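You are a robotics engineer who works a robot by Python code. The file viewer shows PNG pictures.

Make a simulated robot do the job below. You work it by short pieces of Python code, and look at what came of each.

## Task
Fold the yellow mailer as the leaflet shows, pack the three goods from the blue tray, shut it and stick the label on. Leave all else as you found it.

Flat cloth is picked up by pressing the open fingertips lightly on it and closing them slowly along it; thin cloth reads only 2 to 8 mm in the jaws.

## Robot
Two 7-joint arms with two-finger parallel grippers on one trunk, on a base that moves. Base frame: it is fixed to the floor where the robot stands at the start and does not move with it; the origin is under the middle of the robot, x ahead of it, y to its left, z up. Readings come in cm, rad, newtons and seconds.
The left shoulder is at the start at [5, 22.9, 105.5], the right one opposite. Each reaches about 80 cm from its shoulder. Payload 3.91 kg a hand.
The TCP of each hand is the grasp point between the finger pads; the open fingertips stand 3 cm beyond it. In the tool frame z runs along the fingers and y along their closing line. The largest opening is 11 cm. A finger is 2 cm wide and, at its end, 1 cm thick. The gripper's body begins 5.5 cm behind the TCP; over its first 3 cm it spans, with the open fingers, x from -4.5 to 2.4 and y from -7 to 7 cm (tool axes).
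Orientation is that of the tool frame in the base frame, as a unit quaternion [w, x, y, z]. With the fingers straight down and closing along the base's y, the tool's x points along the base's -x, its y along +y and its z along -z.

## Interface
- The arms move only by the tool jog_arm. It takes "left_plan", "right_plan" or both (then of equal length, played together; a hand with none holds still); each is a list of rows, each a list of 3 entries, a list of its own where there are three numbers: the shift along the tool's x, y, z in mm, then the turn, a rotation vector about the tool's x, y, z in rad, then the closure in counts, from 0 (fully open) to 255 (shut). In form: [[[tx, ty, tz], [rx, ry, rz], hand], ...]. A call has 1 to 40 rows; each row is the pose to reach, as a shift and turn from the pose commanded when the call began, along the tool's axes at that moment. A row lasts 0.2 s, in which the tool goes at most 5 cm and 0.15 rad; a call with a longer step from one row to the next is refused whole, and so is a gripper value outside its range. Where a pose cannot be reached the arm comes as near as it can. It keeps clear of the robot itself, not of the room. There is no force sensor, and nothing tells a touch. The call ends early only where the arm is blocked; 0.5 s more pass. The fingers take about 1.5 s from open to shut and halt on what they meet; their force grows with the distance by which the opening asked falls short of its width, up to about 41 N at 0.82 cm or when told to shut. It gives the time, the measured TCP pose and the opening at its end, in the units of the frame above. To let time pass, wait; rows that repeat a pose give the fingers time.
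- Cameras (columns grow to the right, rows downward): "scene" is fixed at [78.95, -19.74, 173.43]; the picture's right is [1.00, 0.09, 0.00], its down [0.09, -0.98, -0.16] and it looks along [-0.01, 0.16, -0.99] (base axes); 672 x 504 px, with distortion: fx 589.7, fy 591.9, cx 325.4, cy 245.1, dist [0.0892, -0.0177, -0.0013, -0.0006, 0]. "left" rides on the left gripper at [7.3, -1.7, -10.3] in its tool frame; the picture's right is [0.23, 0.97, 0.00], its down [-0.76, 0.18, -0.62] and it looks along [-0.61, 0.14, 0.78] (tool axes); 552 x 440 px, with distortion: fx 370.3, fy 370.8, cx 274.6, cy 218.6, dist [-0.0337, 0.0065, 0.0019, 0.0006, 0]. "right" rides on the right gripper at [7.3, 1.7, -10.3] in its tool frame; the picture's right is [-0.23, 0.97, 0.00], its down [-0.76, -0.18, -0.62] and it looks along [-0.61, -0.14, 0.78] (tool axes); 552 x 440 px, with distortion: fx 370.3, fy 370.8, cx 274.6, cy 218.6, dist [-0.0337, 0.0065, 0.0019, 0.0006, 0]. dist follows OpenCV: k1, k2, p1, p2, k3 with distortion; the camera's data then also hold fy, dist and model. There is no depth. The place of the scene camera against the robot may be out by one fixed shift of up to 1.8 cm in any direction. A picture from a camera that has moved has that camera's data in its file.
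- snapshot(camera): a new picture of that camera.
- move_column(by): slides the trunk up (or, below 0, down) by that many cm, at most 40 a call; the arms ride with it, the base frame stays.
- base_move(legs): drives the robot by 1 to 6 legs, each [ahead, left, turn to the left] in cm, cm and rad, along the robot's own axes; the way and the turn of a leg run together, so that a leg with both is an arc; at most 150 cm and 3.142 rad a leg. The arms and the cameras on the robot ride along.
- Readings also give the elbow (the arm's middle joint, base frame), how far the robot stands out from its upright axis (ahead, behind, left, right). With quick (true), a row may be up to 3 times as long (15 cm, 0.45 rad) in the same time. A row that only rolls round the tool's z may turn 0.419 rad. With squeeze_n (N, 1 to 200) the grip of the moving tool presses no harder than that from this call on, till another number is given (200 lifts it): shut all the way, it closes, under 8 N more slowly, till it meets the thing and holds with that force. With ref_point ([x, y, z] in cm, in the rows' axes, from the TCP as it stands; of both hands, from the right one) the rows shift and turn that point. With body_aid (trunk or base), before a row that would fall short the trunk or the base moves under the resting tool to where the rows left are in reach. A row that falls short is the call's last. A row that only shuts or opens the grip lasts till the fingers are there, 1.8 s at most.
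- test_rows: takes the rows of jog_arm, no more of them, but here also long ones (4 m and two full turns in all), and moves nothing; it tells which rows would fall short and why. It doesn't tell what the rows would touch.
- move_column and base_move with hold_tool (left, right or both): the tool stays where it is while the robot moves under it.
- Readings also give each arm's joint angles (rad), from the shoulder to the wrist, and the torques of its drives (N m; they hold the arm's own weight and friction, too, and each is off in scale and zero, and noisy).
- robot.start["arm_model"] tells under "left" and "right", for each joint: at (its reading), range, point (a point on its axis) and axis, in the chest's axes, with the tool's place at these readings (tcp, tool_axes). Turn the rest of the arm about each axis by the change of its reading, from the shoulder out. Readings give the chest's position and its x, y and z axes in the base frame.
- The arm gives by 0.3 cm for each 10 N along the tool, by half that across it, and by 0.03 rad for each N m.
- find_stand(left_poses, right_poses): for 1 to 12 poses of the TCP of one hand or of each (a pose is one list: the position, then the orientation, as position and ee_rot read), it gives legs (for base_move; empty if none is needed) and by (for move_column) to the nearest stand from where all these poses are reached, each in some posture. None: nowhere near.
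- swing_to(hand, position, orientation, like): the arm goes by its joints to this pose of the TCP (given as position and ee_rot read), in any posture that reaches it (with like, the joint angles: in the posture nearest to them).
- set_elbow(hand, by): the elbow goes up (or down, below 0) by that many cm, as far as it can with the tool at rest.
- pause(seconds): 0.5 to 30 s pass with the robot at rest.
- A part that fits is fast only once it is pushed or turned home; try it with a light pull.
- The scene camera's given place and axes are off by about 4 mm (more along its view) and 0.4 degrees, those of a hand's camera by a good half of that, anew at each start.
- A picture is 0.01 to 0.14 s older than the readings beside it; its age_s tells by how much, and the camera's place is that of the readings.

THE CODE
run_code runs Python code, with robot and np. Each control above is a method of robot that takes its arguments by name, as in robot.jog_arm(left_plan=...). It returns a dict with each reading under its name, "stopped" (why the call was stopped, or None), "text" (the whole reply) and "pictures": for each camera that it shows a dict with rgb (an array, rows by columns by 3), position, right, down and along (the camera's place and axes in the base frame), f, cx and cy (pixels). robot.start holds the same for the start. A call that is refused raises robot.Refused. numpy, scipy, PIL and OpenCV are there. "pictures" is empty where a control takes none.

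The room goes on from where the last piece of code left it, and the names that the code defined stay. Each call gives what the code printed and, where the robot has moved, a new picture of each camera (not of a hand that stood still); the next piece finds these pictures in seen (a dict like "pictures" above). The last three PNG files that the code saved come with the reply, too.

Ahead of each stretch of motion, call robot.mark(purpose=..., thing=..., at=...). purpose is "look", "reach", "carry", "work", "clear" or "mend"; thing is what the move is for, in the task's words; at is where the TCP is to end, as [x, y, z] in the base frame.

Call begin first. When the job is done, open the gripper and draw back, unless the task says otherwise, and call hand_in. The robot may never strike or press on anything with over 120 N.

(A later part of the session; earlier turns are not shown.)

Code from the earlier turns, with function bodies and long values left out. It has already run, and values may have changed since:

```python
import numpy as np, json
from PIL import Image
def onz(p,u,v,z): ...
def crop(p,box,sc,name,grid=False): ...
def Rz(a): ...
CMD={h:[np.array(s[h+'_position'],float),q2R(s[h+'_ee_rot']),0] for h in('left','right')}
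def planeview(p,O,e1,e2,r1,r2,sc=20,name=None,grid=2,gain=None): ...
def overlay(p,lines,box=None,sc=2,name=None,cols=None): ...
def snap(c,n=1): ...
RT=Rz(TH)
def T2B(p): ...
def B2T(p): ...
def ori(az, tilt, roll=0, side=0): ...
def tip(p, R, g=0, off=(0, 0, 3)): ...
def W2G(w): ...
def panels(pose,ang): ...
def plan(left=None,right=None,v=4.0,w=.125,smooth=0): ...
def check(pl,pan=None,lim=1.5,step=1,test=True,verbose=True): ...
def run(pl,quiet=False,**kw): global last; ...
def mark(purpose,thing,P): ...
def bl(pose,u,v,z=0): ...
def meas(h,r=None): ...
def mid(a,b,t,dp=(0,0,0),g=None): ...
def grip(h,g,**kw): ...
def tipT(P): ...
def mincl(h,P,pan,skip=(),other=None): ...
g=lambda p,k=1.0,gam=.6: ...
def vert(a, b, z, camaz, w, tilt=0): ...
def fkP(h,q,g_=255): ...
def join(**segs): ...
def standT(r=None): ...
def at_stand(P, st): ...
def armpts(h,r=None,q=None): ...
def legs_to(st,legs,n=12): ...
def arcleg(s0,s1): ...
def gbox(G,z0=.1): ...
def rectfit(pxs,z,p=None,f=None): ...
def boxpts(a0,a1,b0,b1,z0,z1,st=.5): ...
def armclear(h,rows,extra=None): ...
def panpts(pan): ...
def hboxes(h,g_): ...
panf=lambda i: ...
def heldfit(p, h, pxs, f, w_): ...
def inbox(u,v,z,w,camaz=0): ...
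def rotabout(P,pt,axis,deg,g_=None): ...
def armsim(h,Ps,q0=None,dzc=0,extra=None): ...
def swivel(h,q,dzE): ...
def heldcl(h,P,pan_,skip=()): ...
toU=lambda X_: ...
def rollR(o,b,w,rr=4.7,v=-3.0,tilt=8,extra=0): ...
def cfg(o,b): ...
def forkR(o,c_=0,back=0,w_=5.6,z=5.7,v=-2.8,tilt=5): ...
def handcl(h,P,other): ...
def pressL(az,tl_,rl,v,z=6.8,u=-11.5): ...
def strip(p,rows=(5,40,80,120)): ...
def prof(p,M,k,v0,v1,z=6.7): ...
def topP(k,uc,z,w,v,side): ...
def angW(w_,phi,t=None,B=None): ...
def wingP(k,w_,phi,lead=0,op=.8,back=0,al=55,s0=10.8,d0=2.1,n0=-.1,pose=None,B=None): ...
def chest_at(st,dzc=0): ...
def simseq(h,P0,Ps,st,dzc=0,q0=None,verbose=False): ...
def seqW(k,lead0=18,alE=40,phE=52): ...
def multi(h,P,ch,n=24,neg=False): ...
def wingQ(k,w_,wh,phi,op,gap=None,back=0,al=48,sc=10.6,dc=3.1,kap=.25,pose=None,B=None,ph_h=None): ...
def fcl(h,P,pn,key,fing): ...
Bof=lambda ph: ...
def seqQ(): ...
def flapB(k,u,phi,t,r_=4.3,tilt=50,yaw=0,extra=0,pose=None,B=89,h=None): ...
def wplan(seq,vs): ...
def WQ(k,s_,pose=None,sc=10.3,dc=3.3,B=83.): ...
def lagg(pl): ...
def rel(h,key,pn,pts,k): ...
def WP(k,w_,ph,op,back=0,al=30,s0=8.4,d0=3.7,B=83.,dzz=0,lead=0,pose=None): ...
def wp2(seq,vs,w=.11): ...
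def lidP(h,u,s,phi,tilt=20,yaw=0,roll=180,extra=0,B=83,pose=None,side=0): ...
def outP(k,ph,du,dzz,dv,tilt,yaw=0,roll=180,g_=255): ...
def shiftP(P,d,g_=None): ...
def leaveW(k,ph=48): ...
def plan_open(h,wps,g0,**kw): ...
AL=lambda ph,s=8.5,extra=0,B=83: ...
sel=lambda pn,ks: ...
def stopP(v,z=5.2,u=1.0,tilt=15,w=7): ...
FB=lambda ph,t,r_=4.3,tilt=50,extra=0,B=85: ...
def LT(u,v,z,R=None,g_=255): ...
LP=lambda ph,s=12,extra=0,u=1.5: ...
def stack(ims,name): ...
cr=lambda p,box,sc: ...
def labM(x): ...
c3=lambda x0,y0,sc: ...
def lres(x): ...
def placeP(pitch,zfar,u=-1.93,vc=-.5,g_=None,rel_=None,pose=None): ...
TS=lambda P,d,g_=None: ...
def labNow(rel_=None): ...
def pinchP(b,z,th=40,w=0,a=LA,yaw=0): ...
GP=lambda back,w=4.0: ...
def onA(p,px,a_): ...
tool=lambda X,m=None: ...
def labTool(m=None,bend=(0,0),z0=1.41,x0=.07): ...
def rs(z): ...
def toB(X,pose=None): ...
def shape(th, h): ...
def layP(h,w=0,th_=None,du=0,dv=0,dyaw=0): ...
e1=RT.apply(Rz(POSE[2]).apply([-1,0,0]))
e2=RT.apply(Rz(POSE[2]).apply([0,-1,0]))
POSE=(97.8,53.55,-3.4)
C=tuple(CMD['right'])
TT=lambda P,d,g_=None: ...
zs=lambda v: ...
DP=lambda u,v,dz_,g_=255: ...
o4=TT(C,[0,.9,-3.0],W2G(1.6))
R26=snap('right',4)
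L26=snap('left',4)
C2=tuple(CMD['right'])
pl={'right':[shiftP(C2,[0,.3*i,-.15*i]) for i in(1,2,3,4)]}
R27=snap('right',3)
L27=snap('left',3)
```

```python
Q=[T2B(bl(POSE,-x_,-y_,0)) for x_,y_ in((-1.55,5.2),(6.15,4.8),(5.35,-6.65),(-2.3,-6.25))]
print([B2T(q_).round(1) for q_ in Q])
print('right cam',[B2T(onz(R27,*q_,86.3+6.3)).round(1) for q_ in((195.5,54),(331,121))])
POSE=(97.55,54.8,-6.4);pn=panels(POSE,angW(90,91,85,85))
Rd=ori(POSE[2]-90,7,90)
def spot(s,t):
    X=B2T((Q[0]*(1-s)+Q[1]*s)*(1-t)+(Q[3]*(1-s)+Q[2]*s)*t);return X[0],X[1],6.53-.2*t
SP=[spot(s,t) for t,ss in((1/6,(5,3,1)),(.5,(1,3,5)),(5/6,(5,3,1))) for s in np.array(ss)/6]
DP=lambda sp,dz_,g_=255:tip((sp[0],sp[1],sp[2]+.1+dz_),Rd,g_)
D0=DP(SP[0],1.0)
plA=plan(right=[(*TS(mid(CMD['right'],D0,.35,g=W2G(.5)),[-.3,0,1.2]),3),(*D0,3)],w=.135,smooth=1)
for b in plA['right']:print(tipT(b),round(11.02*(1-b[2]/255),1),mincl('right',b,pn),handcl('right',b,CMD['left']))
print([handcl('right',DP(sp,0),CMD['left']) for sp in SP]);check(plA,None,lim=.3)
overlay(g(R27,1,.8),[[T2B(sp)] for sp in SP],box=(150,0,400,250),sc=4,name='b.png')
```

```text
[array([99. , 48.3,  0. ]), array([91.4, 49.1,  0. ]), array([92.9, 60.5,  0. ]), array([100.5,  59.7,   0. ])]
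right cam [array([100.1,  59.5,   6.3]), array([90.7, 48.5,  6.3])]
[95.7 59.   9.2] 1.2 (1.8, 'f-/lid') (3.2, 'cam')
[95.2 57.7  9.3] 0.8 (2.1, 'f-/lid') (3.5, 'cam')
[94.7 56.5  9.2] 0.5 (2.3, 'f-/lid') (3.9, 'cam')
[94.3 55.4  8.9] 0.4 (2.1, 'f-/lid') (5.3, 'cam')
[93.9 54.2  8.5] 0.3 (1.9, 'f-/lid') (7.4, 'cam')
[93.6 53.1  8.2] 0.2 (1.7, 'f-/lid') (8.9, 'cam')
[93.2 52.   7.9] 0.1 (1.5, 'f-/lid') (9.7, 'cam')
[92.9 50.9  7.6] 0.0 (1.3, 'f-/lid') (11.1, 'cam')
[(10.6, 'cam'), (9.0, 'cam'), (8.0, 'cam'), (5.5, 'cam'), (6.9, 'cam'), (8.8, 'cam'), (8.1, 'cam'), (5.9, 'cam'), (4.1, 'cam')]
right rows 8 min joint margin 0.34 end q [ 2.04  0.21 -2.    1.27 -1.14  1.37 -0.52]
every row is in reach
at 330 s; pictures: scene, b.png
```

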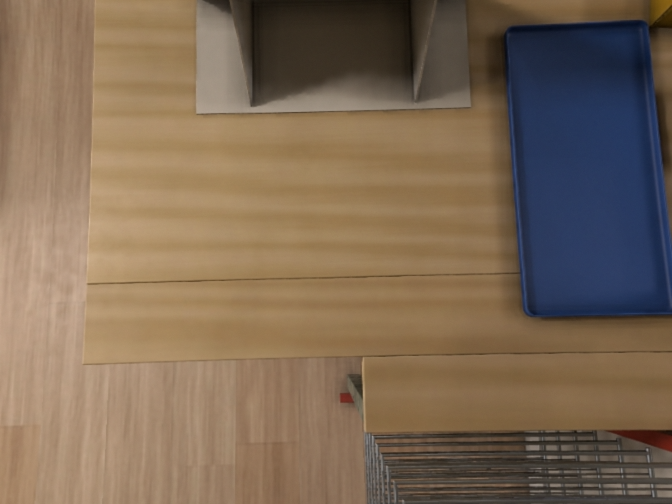

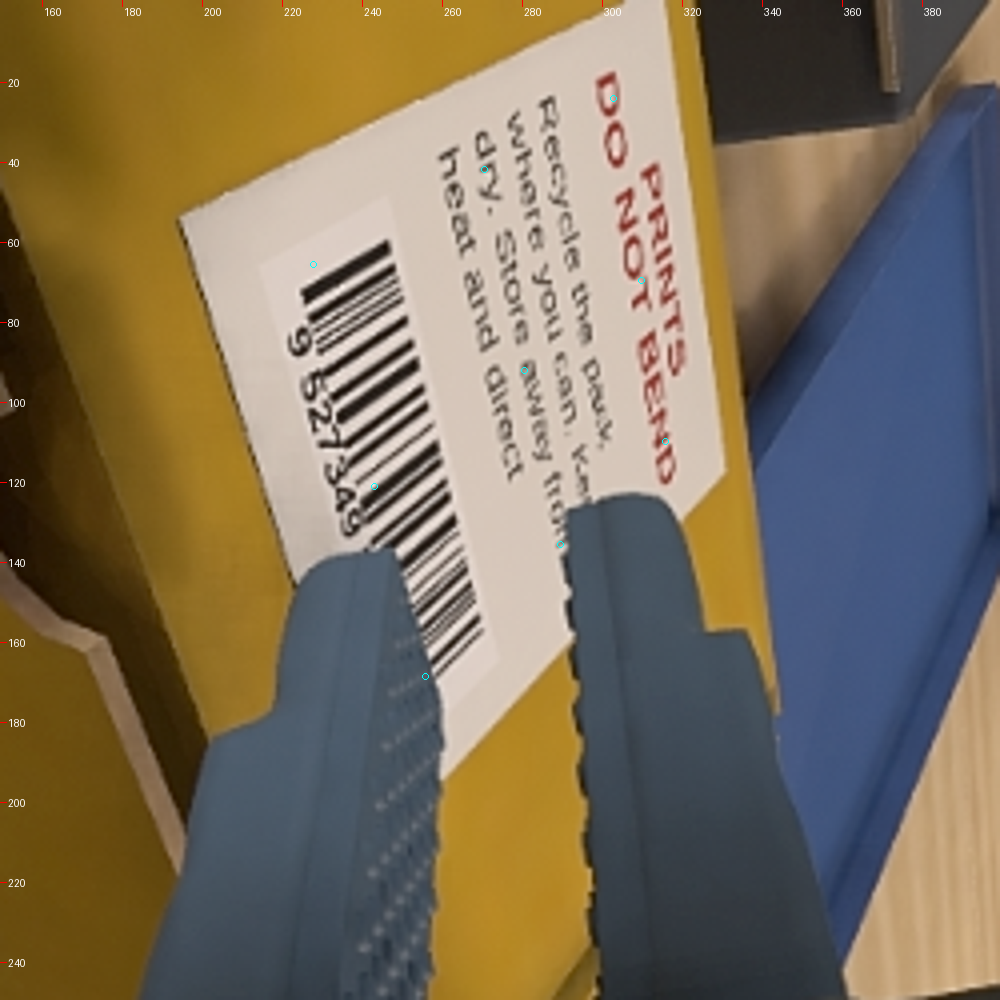

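```python
SP=[(a_-.15,b_-.65,z_) for a_,b_,z_ in SP]
D0=DP(SP[0],1.0)
plA=plan(right=[(*TS(mid(CMD['right'],D0,.35,g=W2G(.5)),[-.3,0,1.2]),3),(*D0,3)],w=.135,smooth=1)
plA['right']+=[DP(SP[0],.3),DP(SP[0],-.15)]
mark('work','the label, pressed down',plA['right'][-1])
r=run(plA);print(SP[0],tipT(CMD['right']))
```

```text
t 332.4 stopped None chest [129.63, 89.91, 105.68]
left tipT [112.    56.63  12.96] errT [ 0.01 -0.03 -0.05] 0.002 w 0.0 q [ 2.18  1.08 -2.11  2.38 -2.49  0.77  1.37] tau [5.91, -3.56, 6.79, -1.66, -0.73, -0.15, -0.03]
right tipT [92.67 50.06  6.6 ] errT [-0.08 -0.17  0.16] 0.0 w 0.0 q [ 2.    0.21 -1.98  1.24 -1.17  1.37 -0.53] tau [13.65, -0.79, 3.54, -1.33, -0.01, -0.15, 0.15]
(np.float64(92.74816368179319), np.float64(50.22767304728171), 6.496666666666667) [92.7 50.2  6.4]
at 332 s; pictures: scene, right
```

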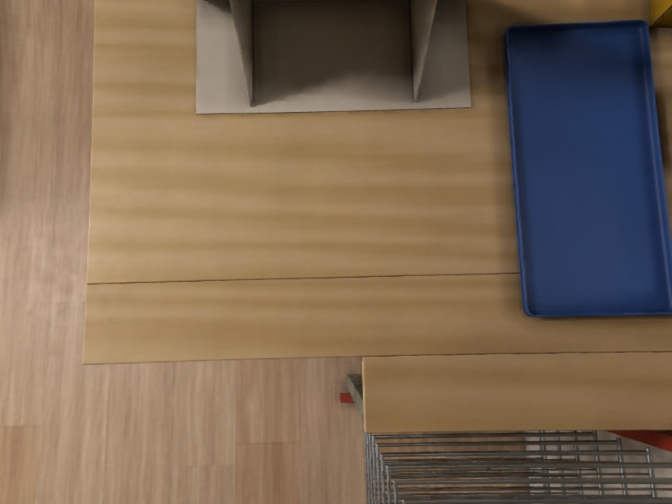

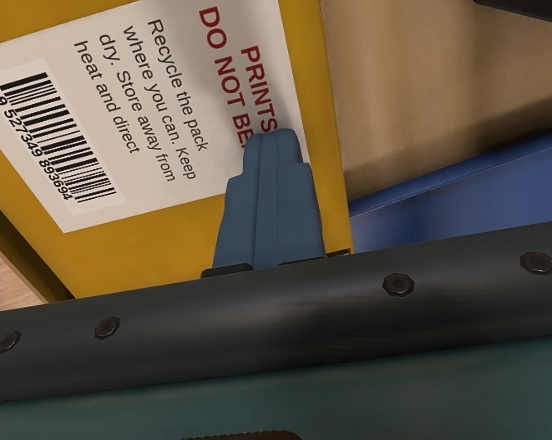

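```python
def dabs(idx,prev):
    rows=[]
    for i in idx:
        d=-.17-.06*(i//3)
        rows+=[DP(SP[prev],.9),DP(SP[i],.9),DP(SP[i],d+.1),DP(SP[i],d)];prev=i
    return {'right':rows}
for idx,prev in(((1,2,3),0),((4,5,6),3),((7,8),6)):
    mark('work','the label, pressed down',DP(SP[idx[-1]],0))
    r=run(dabs(idx,prev),quiet=True);m=meas('right')
    ez=(m[0]-CMD['right'][0])[2];print(idx,B2T(m[0]+m[1].apply([0,0,3])).round(2),'err z %.2f'%ez,r['right_joint torques'])
    if r['stopped'] or ez<0:break
R28=snap('right',3);L28=snap('left',3)
e1=RT.apply(Rz(POSE[2]).apply([-1,0,0]));e2=RT.apply(Rz(POSE[2]).apply([0,-1,0]))
planeview(g(L28,1.1,.8),T2B(bl(POSE,0,0,6.2)),e1,e2,(-14,14),(-11,10),sc=40,name='a.png',grid=1);None
```

```text
(1, 2, 3) [98.37 53.46  6.34] err z 0.04 [13.19, -0.66, 3.53, -1.37, 0.03, -0.1, 0.15]
(4, 5, 6) [93.74 57.69  6.28] err z 0.11 [12.24, -0.73, 3.96, -1.73, 0.12, -0.11, 0.05]
(7, 8) [98.64 57.27  6.31] err z 0.14 [13.54, 0.09, 3.93, -1.29, 0.0, -0.33, 0.1]
at 340 s; pictures: scene, right, a.png
```

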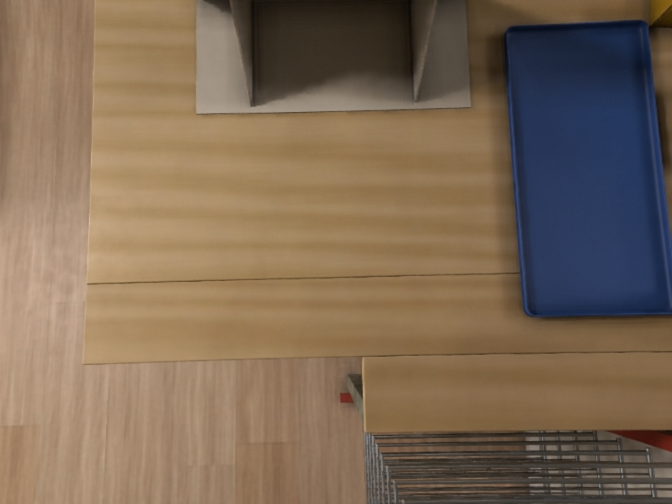

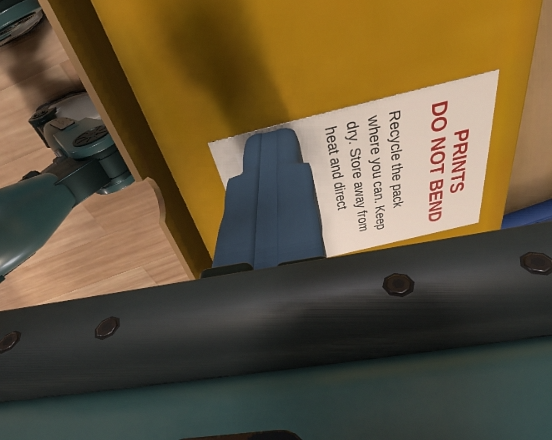

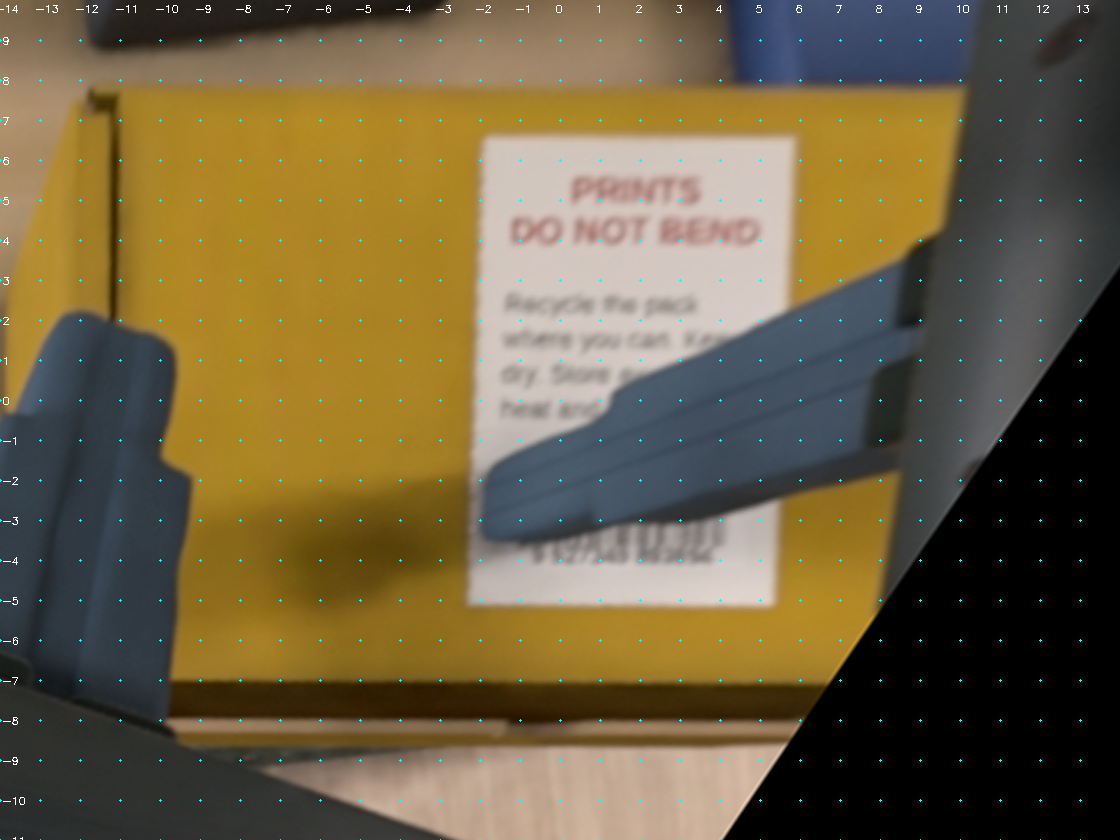

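```python
POSE=(97.75,54.8,-6.4);pn=panels(POSE,angW(90,91,85,85))
FP=lambda v,z,u=-1.9:tip(bl(POSE,u,v,z),Rd,255)
P0=FP(9.8,4.7);P1=TS(P0,[-.35,-3.5,0])
wr=[(*TS(CMD['right'],[-.1,.2,1.4]),1.4),(*FP(8.6,8.0,-1.4),2.8),(*FP(10.1,7.2),1.8),(*P0,1.3)]
WL2=tip((117,57,19),ori(-90-32,58,180),0)
pl=plan(right=wr,left=[(*WL2,3)])
n=len(pl['right'])
pl['right']+=[mid(P0,P1,t) for t in(.2,.42,.64,.84,1)];pl=join(**pl)
for a,b in zip(pl['left'],pl['right']):print(tipT(a),round(a[2]),tipT(b),mincl('right',b,pn),handcl('right',b,a))
check(pl,None,lim=.3)
```

```text
[112.7  56.7  13.9] 219 [98.7 57.4  7.4] (1.2, 'f-/lid') (4.5, 'cam')
[113.4  56.8  14.7] 182 [98.2 59.5  7.7] (1.6, 'f-/lid') (4.1, 'cam')
[114.1  56.8  15.6] 146 [97.7 61.9  7.9] (1.3, 'f-/F') (4.4, 'cam')
[114.8  56.8  16.4] 109 [97.2 63.9  7.8] (1.5, 'f+/F') (4.8, 'cam')
[115.6  56.9  17.3] 73 [97. 65.  7.] (1.4, 'f+/F') (5.1, 'cam')
[116.3  56.9  18.1] 36 [97.  64.9  5.8] (1.2, 'f+/F') (4.9, 'cam')
[117.  57.  19.] 0 [97.  64.8  4.7] (1.1, 'f+/F') (4.8, 'cam')
[117.  57.  19.] 0 [96.9 64.1  4.7] (0.4, 'f+/F') (4.7, 'cam')
[117.  57.  19.] 0 [96.8 63.3  4.7] (-0.3, 'f+/F') (4.6, 'cam')
[117.  57.  19.] 0 [96.7 62.5  4.7] (-0.1, 'f-/F') (4.6, 'cam')
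[117.  57.  19.] 0 [96.7 61.8  4.7] (-0.5, 'f+/tuck') (4.6, 'cam')
[117.  57.  19.] 0 [96.6 61.3  4.7] (-0.3, 'f+/lid') (4.6, 'cam')
left rows 12 min joint margin 0.14 end q [ 2.52  1.22 -2.2   2.23 -1.66  0.69  0.58]
right rows 12 min joint margin 0.55 end q [ 2.11  0.23 -1.98  1.7  -1.18  1.25 -0.15]
every row is in reach
at 340 s; pictures: scene
```

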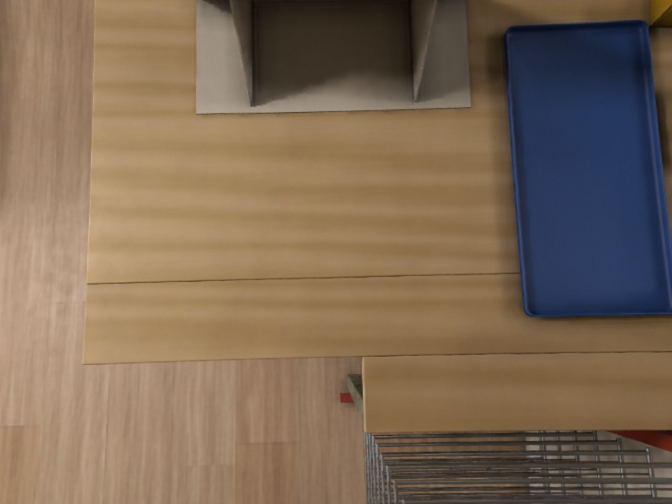

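```python
mark('mend','the parcel, nudged back from the table edge',P1)
r=run(pl)
R29=snap('right',3);L29=snap('left',3)
e1T=RT.apply([-1,0,0]);e2T=RT.apply([0,-1,0])
planeview(g(L29,1.1,.8),T2B((98,52,6.2)),e1T,e2T,(-16,16),(-12,13),sc=35,name='a.png',grid=1);None
```

```text
t 342.3 stopped None chest [129.68, 90.0, 105.71]
left tipT [116.81  56.98  18.84] errT [-0.19 -0.02 -0.16] 0.004 w 11.01 q [ 2.44  1.23 -2.12  2.22 -1.68  0.72  0.58] tau [5.51, -8.22, 7.28, -2.75, -0.35, -0.44, 0.03]
right tipT [96.77 61.09  4.55] errT [ 0.17 -0.16 -0.15] 0.004 w 0.0 q [ 2.1   0.23 -1.98  1.69 -1.19  1.25 -0.15] tau [13.61, -0.31, 4.72, -2.24, -0.27, -0.06, 0.06]
at 342 s; pictures: scene, right, left, a.png
```

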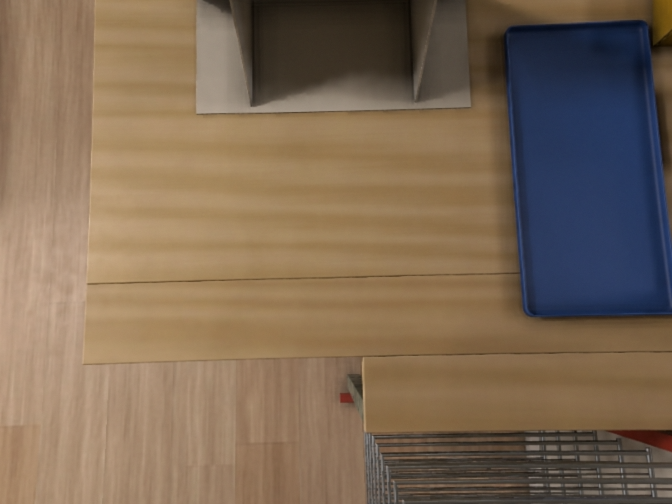

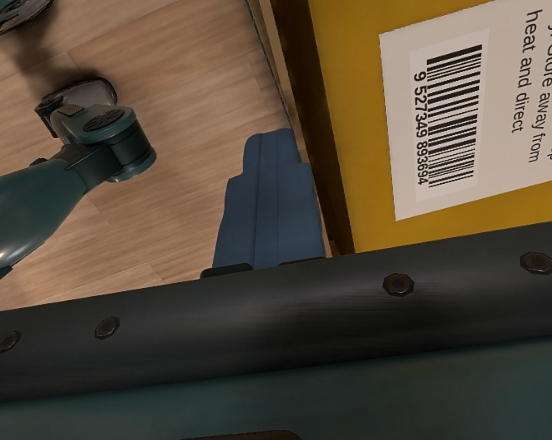

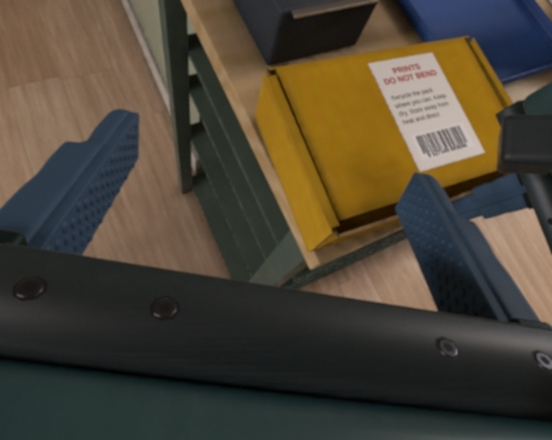

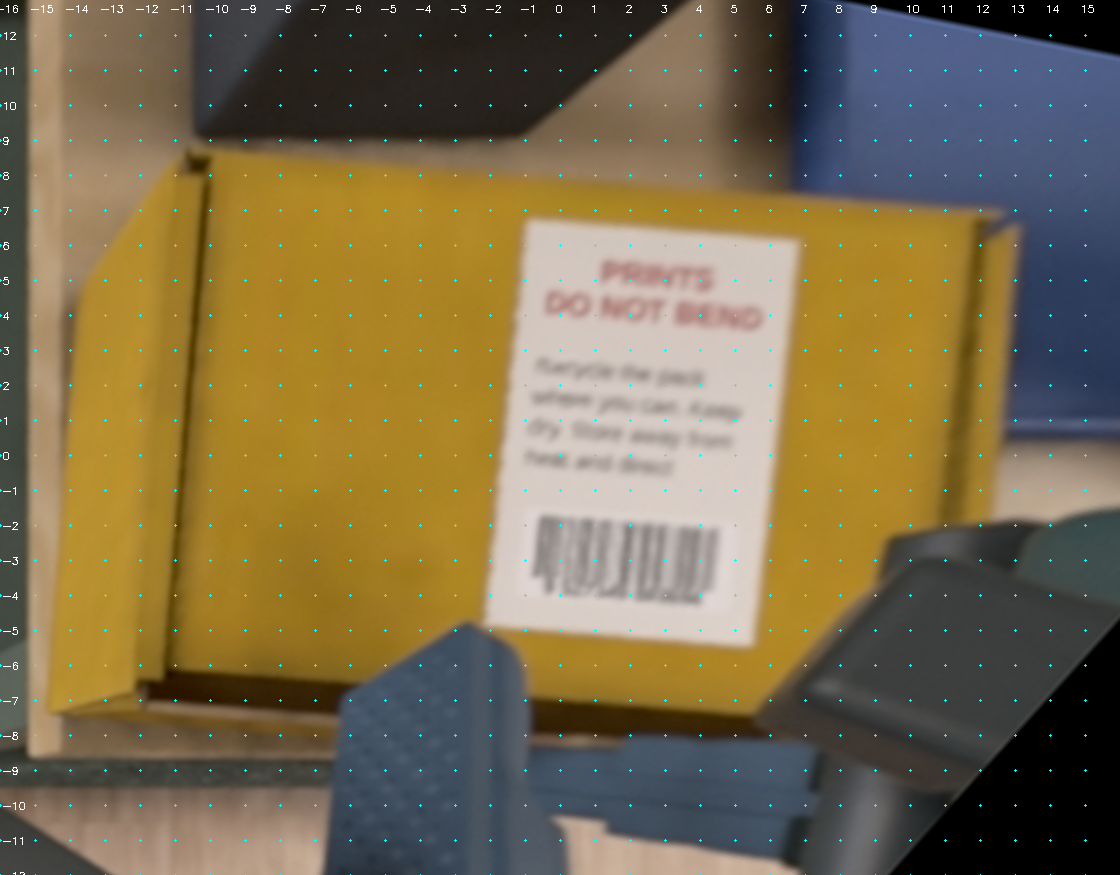

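```python
POSE=(97.8,52.0,-4.1);pn=panels(POSE,angW(90,91,85,85))
C3=tuple(CMD['right']);WR2=tip((90,60,20),ori(-90-4,28,90),0)
pl=plan(right=[(*TS(C3,[0,1.3,.6]),1.4),(*TS(C3,[-.8,1.8,4.6]),2.2),(*WR2,3)])
print([(tipT(P),round(P[2]),mincl('right',P,pn)[0]) for P in pl['right']]);print(armclear('right',pl['right']))
if min(mincl('right',P,pn)[0] for P in pl['right'])>.8:
    mark('clear','the finished parcel',WR2)
    r=run(pl)
    r=robot.pause(seconds=2)
    R30=snap('right',3);L30=snap('left',3)
    crop(g(L30,1.1,.7),(230,0,552,290),4,'a.png');crop(g(R30,1.1,.7),(0,0,552,300),2,'b.png')
    planeview(g(L30,1.1,.8),T2B(bl(POSE,0,0,6.3)),RT.apply(Rz(POSE[2]).apply([-1,0,0])),RT.apply(Rz(POSE[2]).apply([0,-1,0])),(-15,15),(-11,11),sc=35,name='c.png',grid=1)
```

```text
[(array([96.6, 62.4,  5.2]), 255, 1.6), (array([96.2, 62.8,  7.1]), 255, 1.9), (array([95.9, 63. ,  9.1]), 255, 3.4), (array([95.1, 62.7, 10.6]), 222, 4.6), (array([94.2, 62.2, 12.2]), 185, 6.1), (array([93.4, 61.8, 13.7]), 148, 9), (array([92.5, 61.3, 15.3]), 111, 9), (array([91.7, 60.9, 16.9]), 74, 9), (array([90.8, 60.4, 18.4]), 37, 9), (array([90., 60., 20.]), 0, 9)]
(34.8, 0, array([73., 73., 34.]))
t 345.0 stopped None chest [129.68, 90.0, 105.69]
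left tipT [116.82  56.97  18.79] errT [-0.18 -0.03 -0.21] 0.004 w 11.01 q [ 2.44  1.23 -2.12  2.22 -1.68  0.72  0.58] tau [5.8, -7.66, 7.43, -2.45, -0.37, -0.47, -0.06]
right tipT [90.04 59.71 19.83] errT [ 0.03 -0.28 -0.18] 0.006 w 10.99 q [ 2.44  0.46 -1.92  1.87 -1.29  1.35 -0.2 ] tau [11.95, -0.93, 3.78, -3.25, -0.54, -0.3, 0.11]
at 347 s; pictures: scene, right, a.png, b.png, c.png
```

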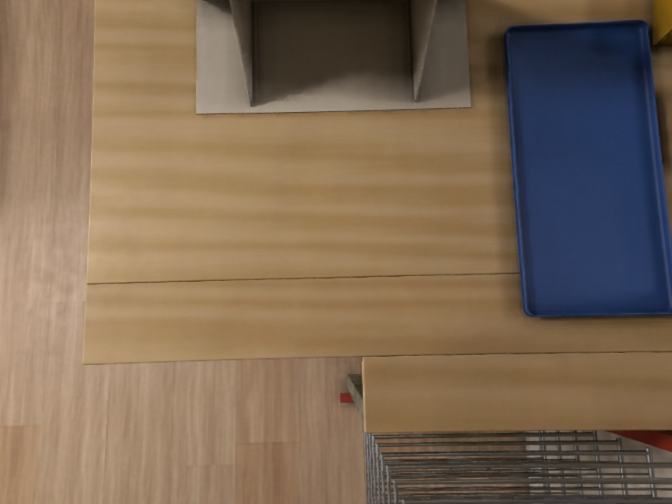

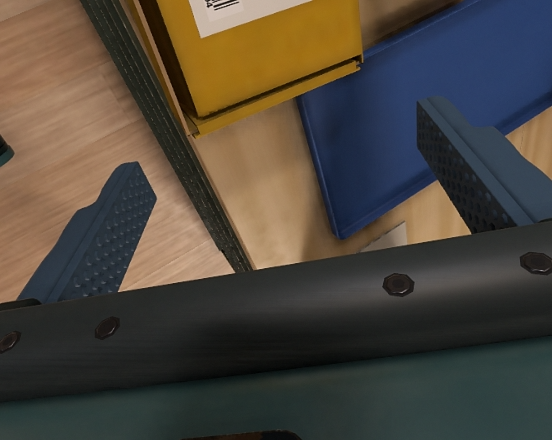

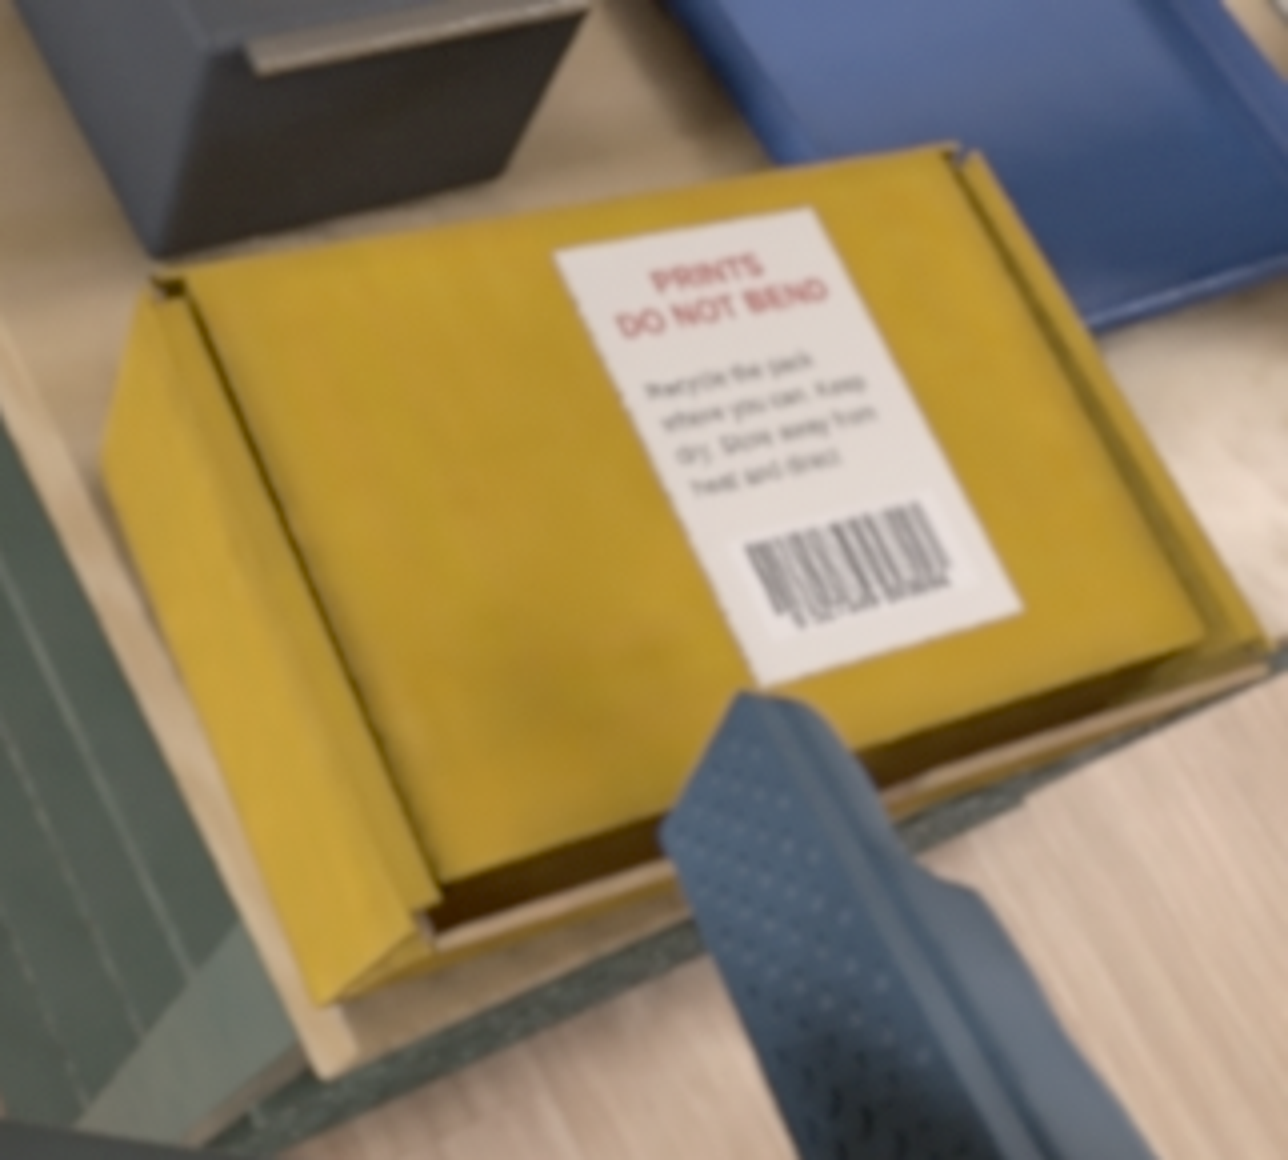

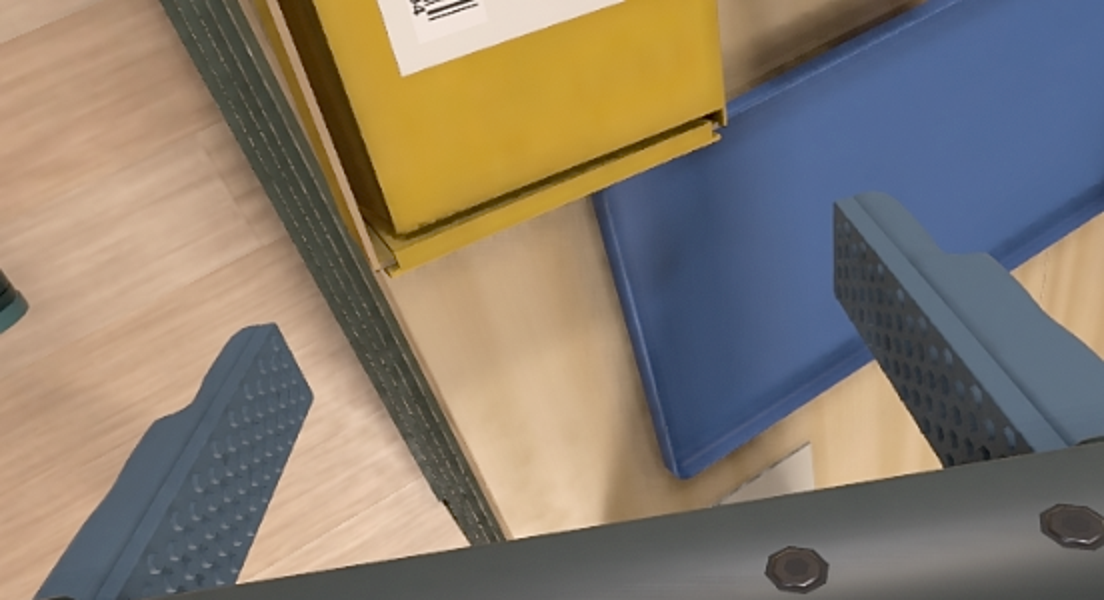

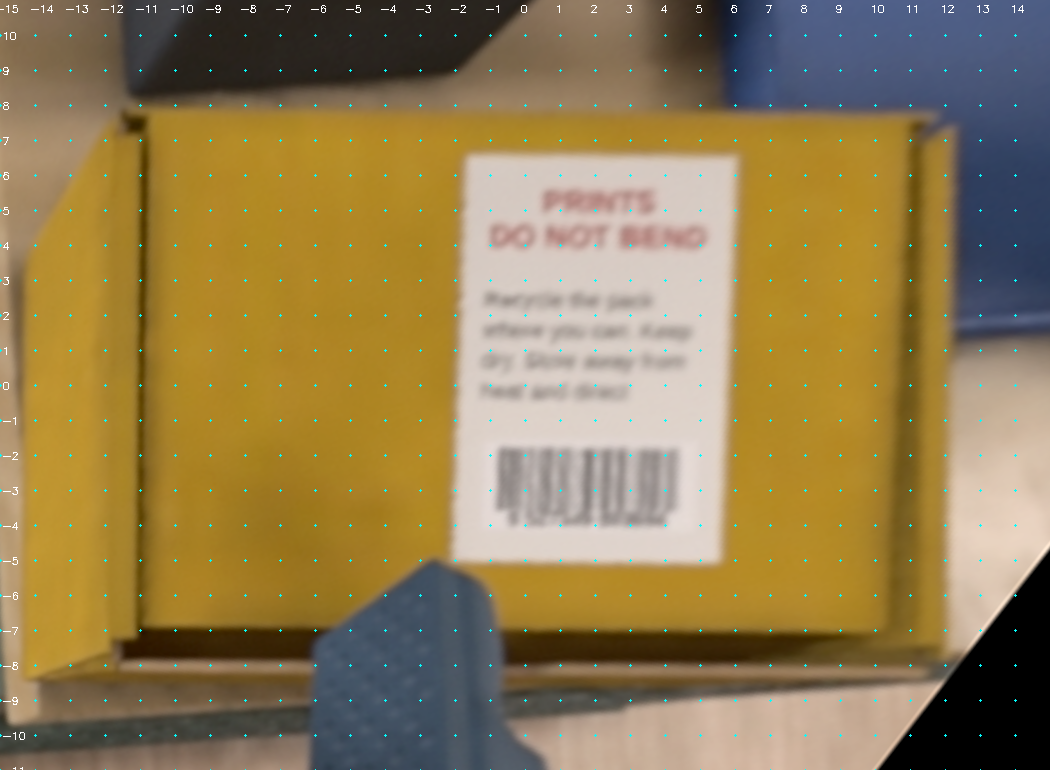

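```python
s0=robot.start['pictures']['scene']['rgb'];s1=robot.snapshot(camera='scene')['pictures']['scene']['rgb']
stack([Image.fromarray(s0),Image.fromarray(s1)],'a.png')
```

```text
at 347 s; pictures: a.png
```

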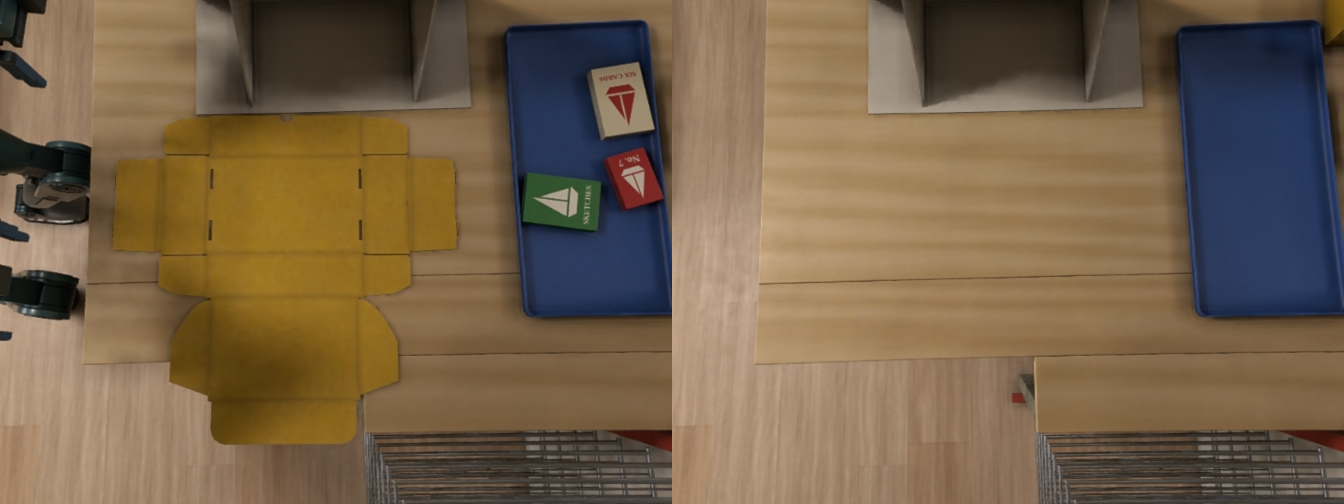

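Request:
hand_in()

```text
Handed in.
```

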